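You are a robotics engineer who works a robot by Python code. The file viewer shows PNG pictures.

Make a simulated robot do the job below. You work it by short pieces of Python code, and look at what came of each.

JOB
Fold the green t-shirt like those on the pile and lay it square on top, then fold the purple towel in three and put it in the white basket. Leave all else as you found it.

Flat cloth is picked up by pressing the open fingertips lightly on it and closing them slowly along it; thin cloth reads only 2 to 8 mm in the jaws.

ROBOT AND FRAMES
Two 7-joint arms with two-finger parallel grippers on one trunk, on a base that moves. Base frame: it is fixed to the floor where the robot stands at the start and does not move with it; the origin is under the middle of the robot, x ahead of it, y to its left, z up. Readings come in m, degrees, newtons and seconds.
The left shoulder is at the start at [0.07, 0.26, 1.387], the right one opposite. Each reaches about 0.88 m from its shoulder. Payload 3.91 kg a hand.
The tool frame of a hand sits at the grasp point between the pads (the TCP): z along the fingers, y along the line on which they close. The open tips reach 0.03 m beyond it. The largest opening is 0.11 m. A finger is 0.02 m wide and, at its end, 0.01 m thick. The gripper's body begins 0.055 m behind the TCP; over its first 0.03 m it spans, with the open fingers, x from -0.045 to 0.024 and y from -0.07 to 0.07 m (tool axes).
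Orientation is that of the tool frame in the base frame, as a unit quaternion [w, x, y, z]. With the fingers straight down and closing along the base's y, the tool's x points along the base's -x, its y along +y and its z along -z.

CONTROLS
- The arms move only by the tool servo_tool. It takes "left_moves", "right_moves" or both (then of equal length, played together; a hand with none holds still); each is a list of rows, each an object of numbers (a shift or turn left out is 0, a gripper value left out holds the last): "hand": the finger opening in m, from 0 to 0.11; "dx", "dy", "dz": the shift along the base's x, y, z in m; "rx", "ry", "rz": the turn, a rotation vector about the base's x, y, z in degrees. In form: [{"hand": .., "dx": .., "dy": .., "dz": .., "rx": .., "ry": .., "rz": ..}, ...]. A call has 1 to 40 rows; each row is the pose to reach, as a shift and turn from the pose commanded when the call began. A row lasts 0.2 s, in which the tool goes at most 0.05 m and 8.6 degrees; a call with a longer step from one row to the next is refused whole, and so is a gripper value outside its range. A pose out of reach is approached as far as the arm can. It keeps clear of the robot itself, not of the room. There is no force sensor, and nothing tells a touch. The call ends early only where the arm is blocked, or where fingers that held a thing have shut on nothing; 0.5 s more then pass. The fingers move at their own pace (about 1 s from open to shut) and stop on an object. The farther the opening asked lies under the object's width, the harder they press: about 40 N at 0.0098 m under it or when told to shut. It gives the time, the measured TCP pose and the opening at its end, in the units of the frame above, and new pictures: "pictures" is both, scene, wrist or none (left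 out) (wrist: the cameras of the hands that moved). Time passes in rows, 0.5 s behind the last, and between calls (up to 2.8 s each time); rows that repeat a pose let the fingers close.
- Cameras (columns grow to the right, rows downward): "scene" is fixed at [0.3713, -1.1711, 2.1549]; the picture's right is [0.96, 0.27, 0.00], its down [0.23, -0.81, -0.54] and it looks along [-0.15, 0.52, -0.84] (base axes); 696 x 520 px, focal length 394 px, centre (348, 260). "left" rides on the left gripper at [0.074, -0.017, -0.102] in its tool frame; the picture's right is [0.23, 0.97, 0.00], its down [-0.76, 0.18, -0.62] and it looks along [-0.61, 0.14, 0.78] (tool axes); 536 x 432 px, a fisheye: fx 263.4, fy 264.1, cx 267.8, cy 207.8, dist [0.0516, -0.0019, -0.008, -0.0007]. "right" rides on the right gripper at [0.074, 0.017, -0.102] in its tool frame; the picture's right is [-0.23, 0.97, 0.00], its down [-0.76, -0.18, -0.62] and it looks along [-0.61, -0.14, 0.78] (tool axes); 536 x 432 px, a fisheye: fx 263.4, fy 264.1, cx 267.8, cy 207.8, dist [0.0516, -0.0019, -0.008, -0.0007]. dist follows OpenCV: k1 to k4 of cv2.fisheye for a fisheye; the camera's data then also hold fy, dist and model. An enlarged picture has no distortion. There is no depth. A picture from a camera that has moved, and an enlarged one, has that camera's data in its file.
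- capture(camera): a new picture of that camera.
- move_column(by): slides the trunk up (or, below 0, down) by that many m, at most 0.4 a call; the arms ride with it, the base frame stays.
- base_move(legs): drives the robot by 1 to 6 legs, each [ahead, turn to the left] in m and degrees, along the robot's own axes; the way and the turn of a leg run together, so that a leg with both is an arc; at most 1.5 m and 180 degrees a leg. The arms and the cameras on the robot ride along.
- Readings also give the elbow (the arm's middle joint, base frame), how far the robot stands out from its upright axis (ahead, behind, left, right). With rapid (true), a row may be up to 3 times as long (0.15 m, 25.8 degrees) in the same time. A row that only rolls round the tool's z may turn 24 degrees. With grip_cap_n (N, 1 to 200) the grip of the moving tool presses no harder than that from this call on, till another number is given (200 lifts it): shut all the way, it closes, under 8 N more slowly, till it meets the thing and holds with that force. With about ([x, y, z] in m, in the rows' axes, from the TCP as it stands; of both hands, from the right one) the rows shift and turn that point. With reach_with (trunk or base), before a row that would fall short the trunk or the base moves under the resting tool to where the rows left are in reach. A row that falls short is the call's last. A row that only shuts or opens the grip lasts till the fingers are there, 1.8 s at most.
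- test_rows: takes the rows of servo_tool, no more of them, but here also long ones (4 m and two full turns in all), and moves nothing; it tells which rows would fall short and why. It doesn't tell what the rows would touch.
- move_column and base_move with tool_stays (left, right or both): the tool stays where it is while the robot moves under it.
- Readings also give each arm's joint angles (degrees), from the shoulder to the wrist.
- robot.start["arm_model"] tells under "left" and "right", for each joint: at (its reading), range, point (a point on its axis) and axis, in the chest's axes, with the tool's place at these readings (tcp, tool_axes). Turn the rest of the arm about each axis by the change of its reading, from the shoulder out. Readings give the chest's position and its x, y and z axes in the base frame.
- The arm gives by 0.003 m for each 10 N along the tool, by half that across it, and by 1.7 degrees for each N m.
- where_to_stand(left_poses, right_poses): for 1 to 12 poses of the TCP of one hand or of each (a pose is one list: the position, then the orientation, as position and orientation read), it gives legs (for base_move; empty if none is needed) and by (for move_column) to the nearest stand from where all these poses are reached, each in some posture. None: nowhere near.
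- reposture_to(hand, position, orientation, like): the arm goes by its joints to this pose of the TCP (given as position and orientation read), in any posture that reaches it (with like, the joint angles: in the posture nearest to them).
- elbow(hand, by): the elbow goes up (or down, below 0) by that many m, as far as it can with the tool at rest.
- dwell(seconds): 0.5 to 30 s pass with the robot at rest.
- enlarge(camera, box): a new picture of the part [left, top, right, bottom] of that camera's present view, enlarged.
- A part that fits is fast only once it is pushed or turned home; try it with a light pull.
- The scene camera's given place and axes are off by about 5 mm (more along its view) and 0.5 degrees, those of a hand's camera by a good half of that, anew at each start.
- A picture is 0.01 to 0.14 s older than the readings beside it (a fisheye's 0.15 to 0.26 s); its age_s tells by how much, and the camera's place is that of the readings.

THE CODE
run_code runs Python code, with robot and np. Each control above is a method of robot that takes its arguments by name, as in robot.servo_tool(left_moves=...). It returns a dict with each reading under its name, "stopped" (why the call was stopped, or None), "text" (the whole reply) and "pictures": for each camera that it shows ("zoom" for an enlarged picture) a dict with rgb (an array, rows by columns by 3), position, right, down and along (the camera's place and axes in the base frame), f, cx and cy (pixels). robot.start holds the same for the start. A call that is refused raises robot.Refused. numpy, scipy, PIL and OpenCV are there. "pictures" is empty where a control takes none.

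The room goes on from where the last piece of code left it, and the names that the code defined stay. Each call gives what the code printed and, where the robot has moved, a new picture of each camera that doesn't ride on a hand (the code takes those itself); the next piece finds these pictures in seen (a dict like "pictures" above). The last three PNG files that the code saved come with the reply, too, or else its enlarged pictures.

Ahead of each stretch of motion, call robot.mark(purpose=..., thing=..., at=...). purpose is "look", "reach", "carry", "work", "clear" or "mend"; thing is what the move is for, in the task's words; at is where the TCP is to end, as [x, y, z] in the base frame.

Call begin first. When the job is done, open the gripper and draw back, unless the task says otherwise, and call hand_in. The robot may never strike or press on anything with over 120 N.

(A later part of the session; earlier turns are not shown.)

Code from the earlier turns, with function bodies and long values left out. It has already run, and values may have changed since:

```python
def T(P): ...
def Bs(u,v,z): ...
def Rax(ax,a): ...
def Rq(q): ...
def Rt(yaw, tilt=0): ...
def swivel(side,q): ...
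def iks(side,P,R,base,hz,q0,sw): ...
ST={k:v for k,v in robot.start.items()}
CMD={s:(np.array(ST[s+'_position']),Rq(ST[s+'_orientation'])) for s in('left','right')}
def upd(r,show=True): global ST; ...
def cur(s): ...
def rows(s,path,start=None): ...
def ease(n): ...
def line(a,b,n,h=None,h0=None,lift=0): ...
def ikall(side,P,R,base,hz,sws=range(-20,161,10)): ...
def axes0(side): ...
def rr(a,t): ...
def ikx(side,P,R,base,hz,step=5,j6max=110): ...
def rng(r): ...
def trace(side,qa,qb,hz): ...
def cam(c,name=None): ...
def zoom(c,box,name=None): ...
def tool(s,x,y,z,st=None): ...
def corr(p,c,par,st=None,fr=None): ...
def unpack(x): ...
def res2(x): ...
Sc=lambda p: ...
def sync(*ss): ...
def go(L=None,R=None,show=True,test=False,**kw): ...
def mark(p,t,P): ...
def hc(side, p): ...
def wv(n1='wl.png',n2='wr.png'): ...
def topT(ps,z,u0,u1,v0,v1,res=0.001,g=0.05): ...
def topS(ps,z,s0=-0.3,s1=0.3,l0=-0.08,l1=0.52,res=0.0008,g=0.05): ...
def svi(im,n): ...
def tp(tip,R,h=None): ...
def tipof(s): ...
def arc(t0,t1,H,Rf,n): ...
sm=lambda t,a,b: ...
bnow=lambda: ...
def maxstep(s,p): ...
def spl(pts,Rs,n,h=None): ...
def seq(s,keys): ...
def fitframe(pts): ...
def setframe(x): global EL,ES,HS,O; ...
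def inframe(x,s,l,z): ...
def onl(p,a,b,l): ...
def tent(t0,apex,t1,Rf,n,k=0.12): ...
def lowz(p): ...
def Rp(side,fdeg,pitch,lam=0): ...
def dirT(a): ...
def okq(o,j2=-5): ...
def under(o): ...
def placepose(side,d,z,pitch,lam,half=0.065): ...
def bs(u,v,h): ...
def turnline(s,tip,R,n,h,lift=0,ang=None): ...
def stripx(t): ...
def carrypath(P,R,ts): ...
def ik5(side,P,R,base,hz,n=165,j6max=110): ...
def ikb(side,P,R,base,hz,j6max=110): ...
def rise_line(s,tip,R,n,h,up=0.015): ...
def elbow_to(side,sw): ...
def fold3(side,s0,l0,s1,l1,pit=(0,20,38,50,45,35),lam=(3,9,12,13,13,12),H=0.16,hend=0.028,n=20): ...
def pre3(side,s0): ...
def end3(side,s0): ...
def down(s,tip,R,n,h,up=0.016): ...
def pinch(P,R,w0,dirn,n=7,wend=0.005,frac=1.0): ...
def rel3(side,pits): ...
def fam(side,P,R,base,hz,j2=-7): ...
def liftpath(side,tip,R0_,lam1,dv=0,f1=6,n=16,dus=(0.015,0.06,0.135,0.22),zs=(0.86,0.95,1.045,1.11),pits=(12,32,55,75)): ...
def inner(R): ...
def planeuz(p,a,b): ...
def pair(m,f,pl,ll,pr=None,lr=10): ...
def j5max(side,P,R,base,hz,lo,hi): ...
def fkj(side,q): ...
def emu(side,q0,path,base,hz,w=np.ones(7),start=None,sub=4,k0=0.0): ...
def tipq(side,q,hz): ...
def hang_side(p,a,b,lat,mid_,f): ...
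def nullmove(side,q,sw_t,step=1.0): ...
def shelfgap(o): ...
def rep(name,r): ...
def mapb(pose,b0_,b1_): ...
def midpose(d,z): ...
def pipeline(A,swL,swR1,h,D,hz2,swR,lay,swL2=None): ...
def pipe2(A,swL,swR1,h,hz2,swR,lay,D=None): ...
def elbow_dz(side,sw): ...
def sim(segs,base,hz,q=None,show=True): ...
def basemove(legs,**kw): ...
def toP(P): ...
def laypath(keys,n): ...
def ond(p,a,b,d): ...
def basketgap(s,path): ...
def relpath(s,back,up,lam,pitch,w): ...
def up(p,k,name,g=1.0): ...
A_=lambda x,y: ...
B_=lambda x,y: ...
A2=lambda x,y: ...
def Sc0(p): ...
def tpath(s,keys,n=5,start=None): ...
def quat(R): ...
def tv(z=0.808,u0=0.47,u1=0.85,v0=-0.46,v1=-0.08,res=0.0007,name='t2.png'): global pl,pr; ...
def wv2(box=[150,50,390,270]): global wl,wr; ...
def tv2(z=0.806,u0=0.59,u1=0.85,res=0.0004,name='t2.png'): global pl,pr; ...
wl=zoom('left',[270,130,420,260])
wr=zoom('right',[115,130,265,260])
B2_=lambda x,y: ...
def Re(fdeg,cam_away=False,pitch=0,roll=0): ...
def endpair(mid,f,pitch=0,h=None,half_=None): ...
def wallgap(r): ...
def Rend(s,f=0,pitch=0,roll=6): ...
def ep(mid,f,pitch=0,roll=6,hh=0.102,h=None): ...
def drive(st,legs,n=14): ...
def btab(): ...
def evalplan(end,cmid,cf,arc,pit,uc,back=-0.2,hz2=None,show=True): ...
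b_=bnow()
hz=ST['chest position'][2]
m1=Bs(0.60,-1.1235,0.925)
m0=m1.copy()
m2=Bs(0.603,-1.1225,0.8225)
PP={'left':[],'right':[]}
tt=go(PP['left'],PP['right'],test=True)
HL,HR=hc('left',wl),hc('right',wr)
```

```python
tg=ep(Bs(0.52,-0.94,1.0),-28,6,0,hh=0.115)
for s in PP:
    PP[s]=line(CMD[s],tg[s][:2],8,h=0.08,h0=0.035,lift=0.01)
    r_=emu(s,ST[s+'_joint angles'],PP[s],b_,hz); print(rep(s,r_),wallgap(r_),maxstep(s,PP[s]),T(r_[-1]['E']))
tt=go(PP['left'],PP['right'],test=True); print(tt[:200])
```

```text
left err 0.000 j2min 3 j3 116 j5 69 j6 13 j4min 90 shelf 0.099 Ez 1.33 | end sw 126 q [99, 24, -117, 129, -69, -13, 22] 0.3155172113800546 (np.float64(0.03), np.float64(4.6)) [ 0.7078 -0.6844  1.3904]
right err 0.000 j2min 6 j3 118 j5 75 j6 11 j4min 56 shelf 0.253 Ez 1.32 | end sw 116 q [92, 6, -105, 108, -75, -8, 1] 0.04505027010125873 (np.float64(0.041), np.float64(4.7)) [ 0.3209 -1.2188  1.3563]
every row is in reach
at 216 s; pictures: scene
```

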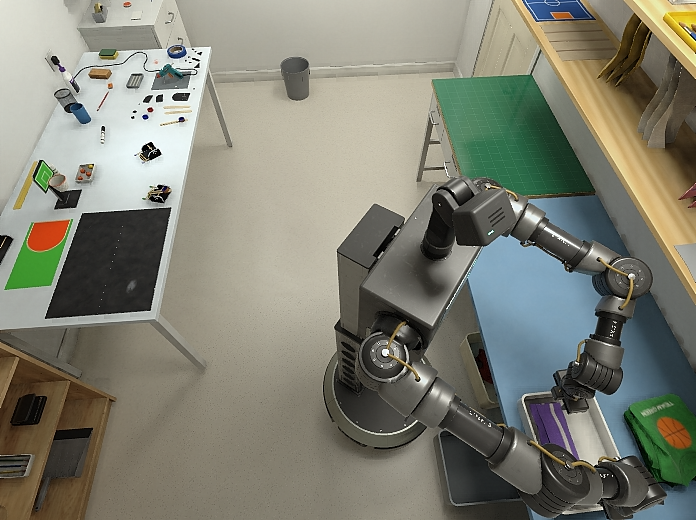

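```python
mark('clear','purple towel',PP['right'][-1][0])
r=go(PP['left'],PP['right'])
z=zoom('scene',[500,370,696,517],'z.png'); pr=cam('right','r.png')
a=robot.start['pictures']['scene']['rgb']; c=cam('scene')['rgb']; svi(np.hstack([a,c]),'cmp.png')
```

```text
left SL [0.23   0.3713 1.0298] T [ 0.5706 -0.8377  1.0298] w 0.0798 q [98.9, 23.5, -116.7, 128.6, -69.0, -13.4, 22.0] elbow [ 0.7064 -0.6846  1.391 ]
right SL [0.4296 0.4835 1.0304] T [ 0.4626 -1.0397  1.0304] w 0.0803 q [96.7, 5.1, -111.2, 108.9, -68.6, -6.3, 2.6] elbow [ 0.3247 -1.2119  1.382 ]
base [0.3732, -0.6379, -17.7] [ 0.1287 -0.7278] chest z 1.3491 t 218.5
at 219 s; pictures: scene, z.png, r.png, cmp.png
```

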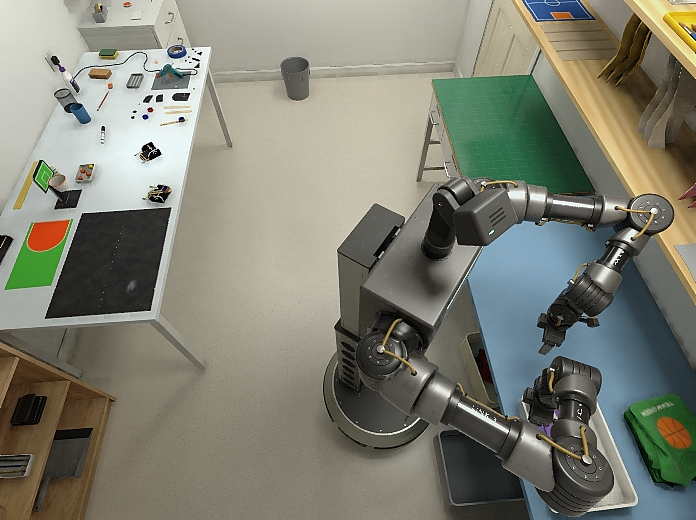

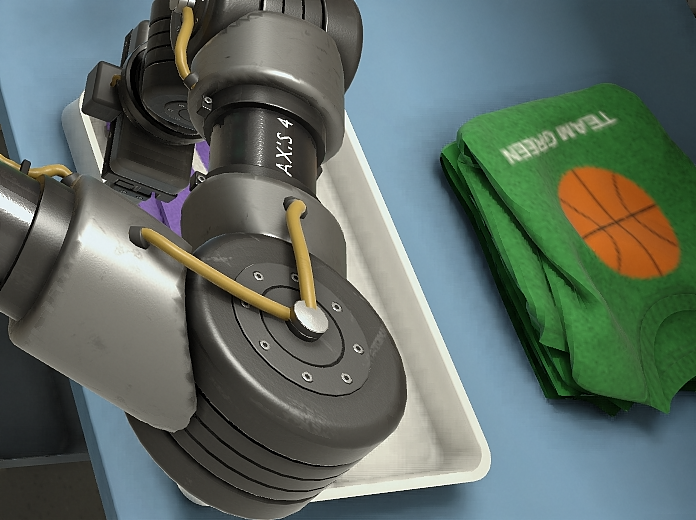

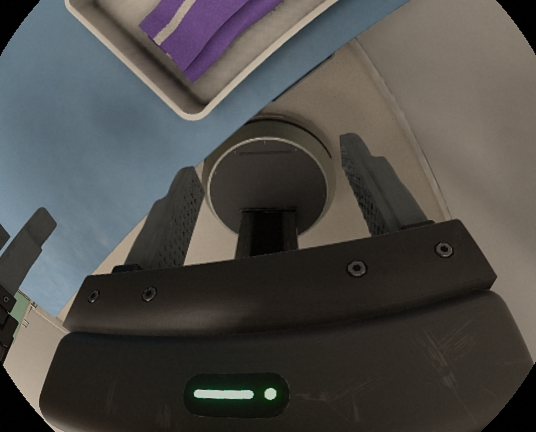

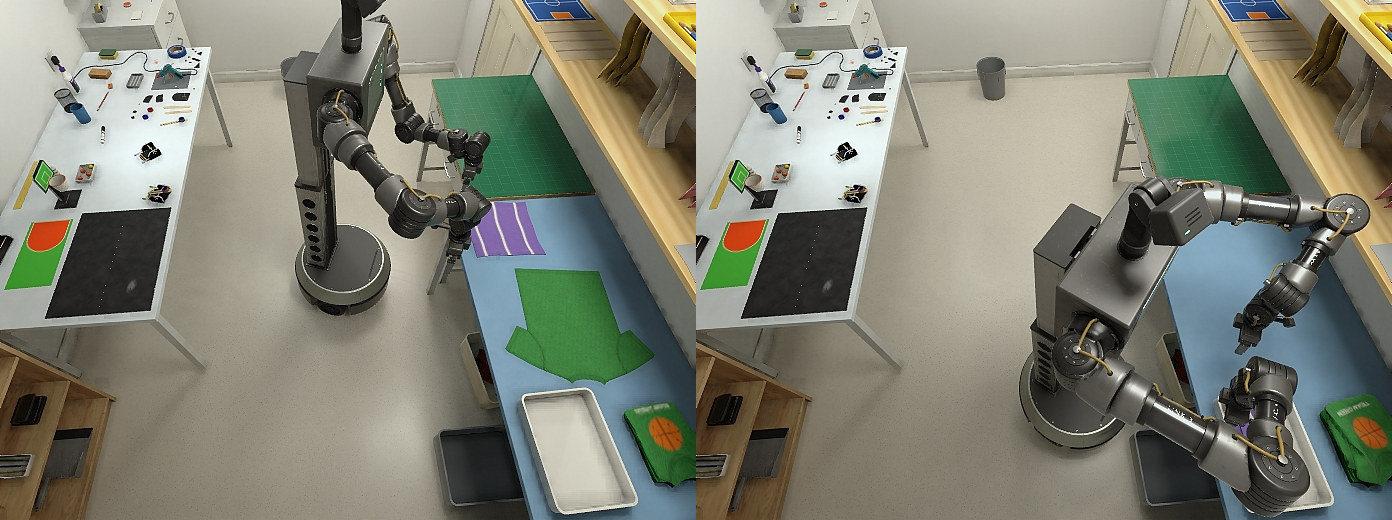

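Request:
hand_in()

```text
Handed in.
```

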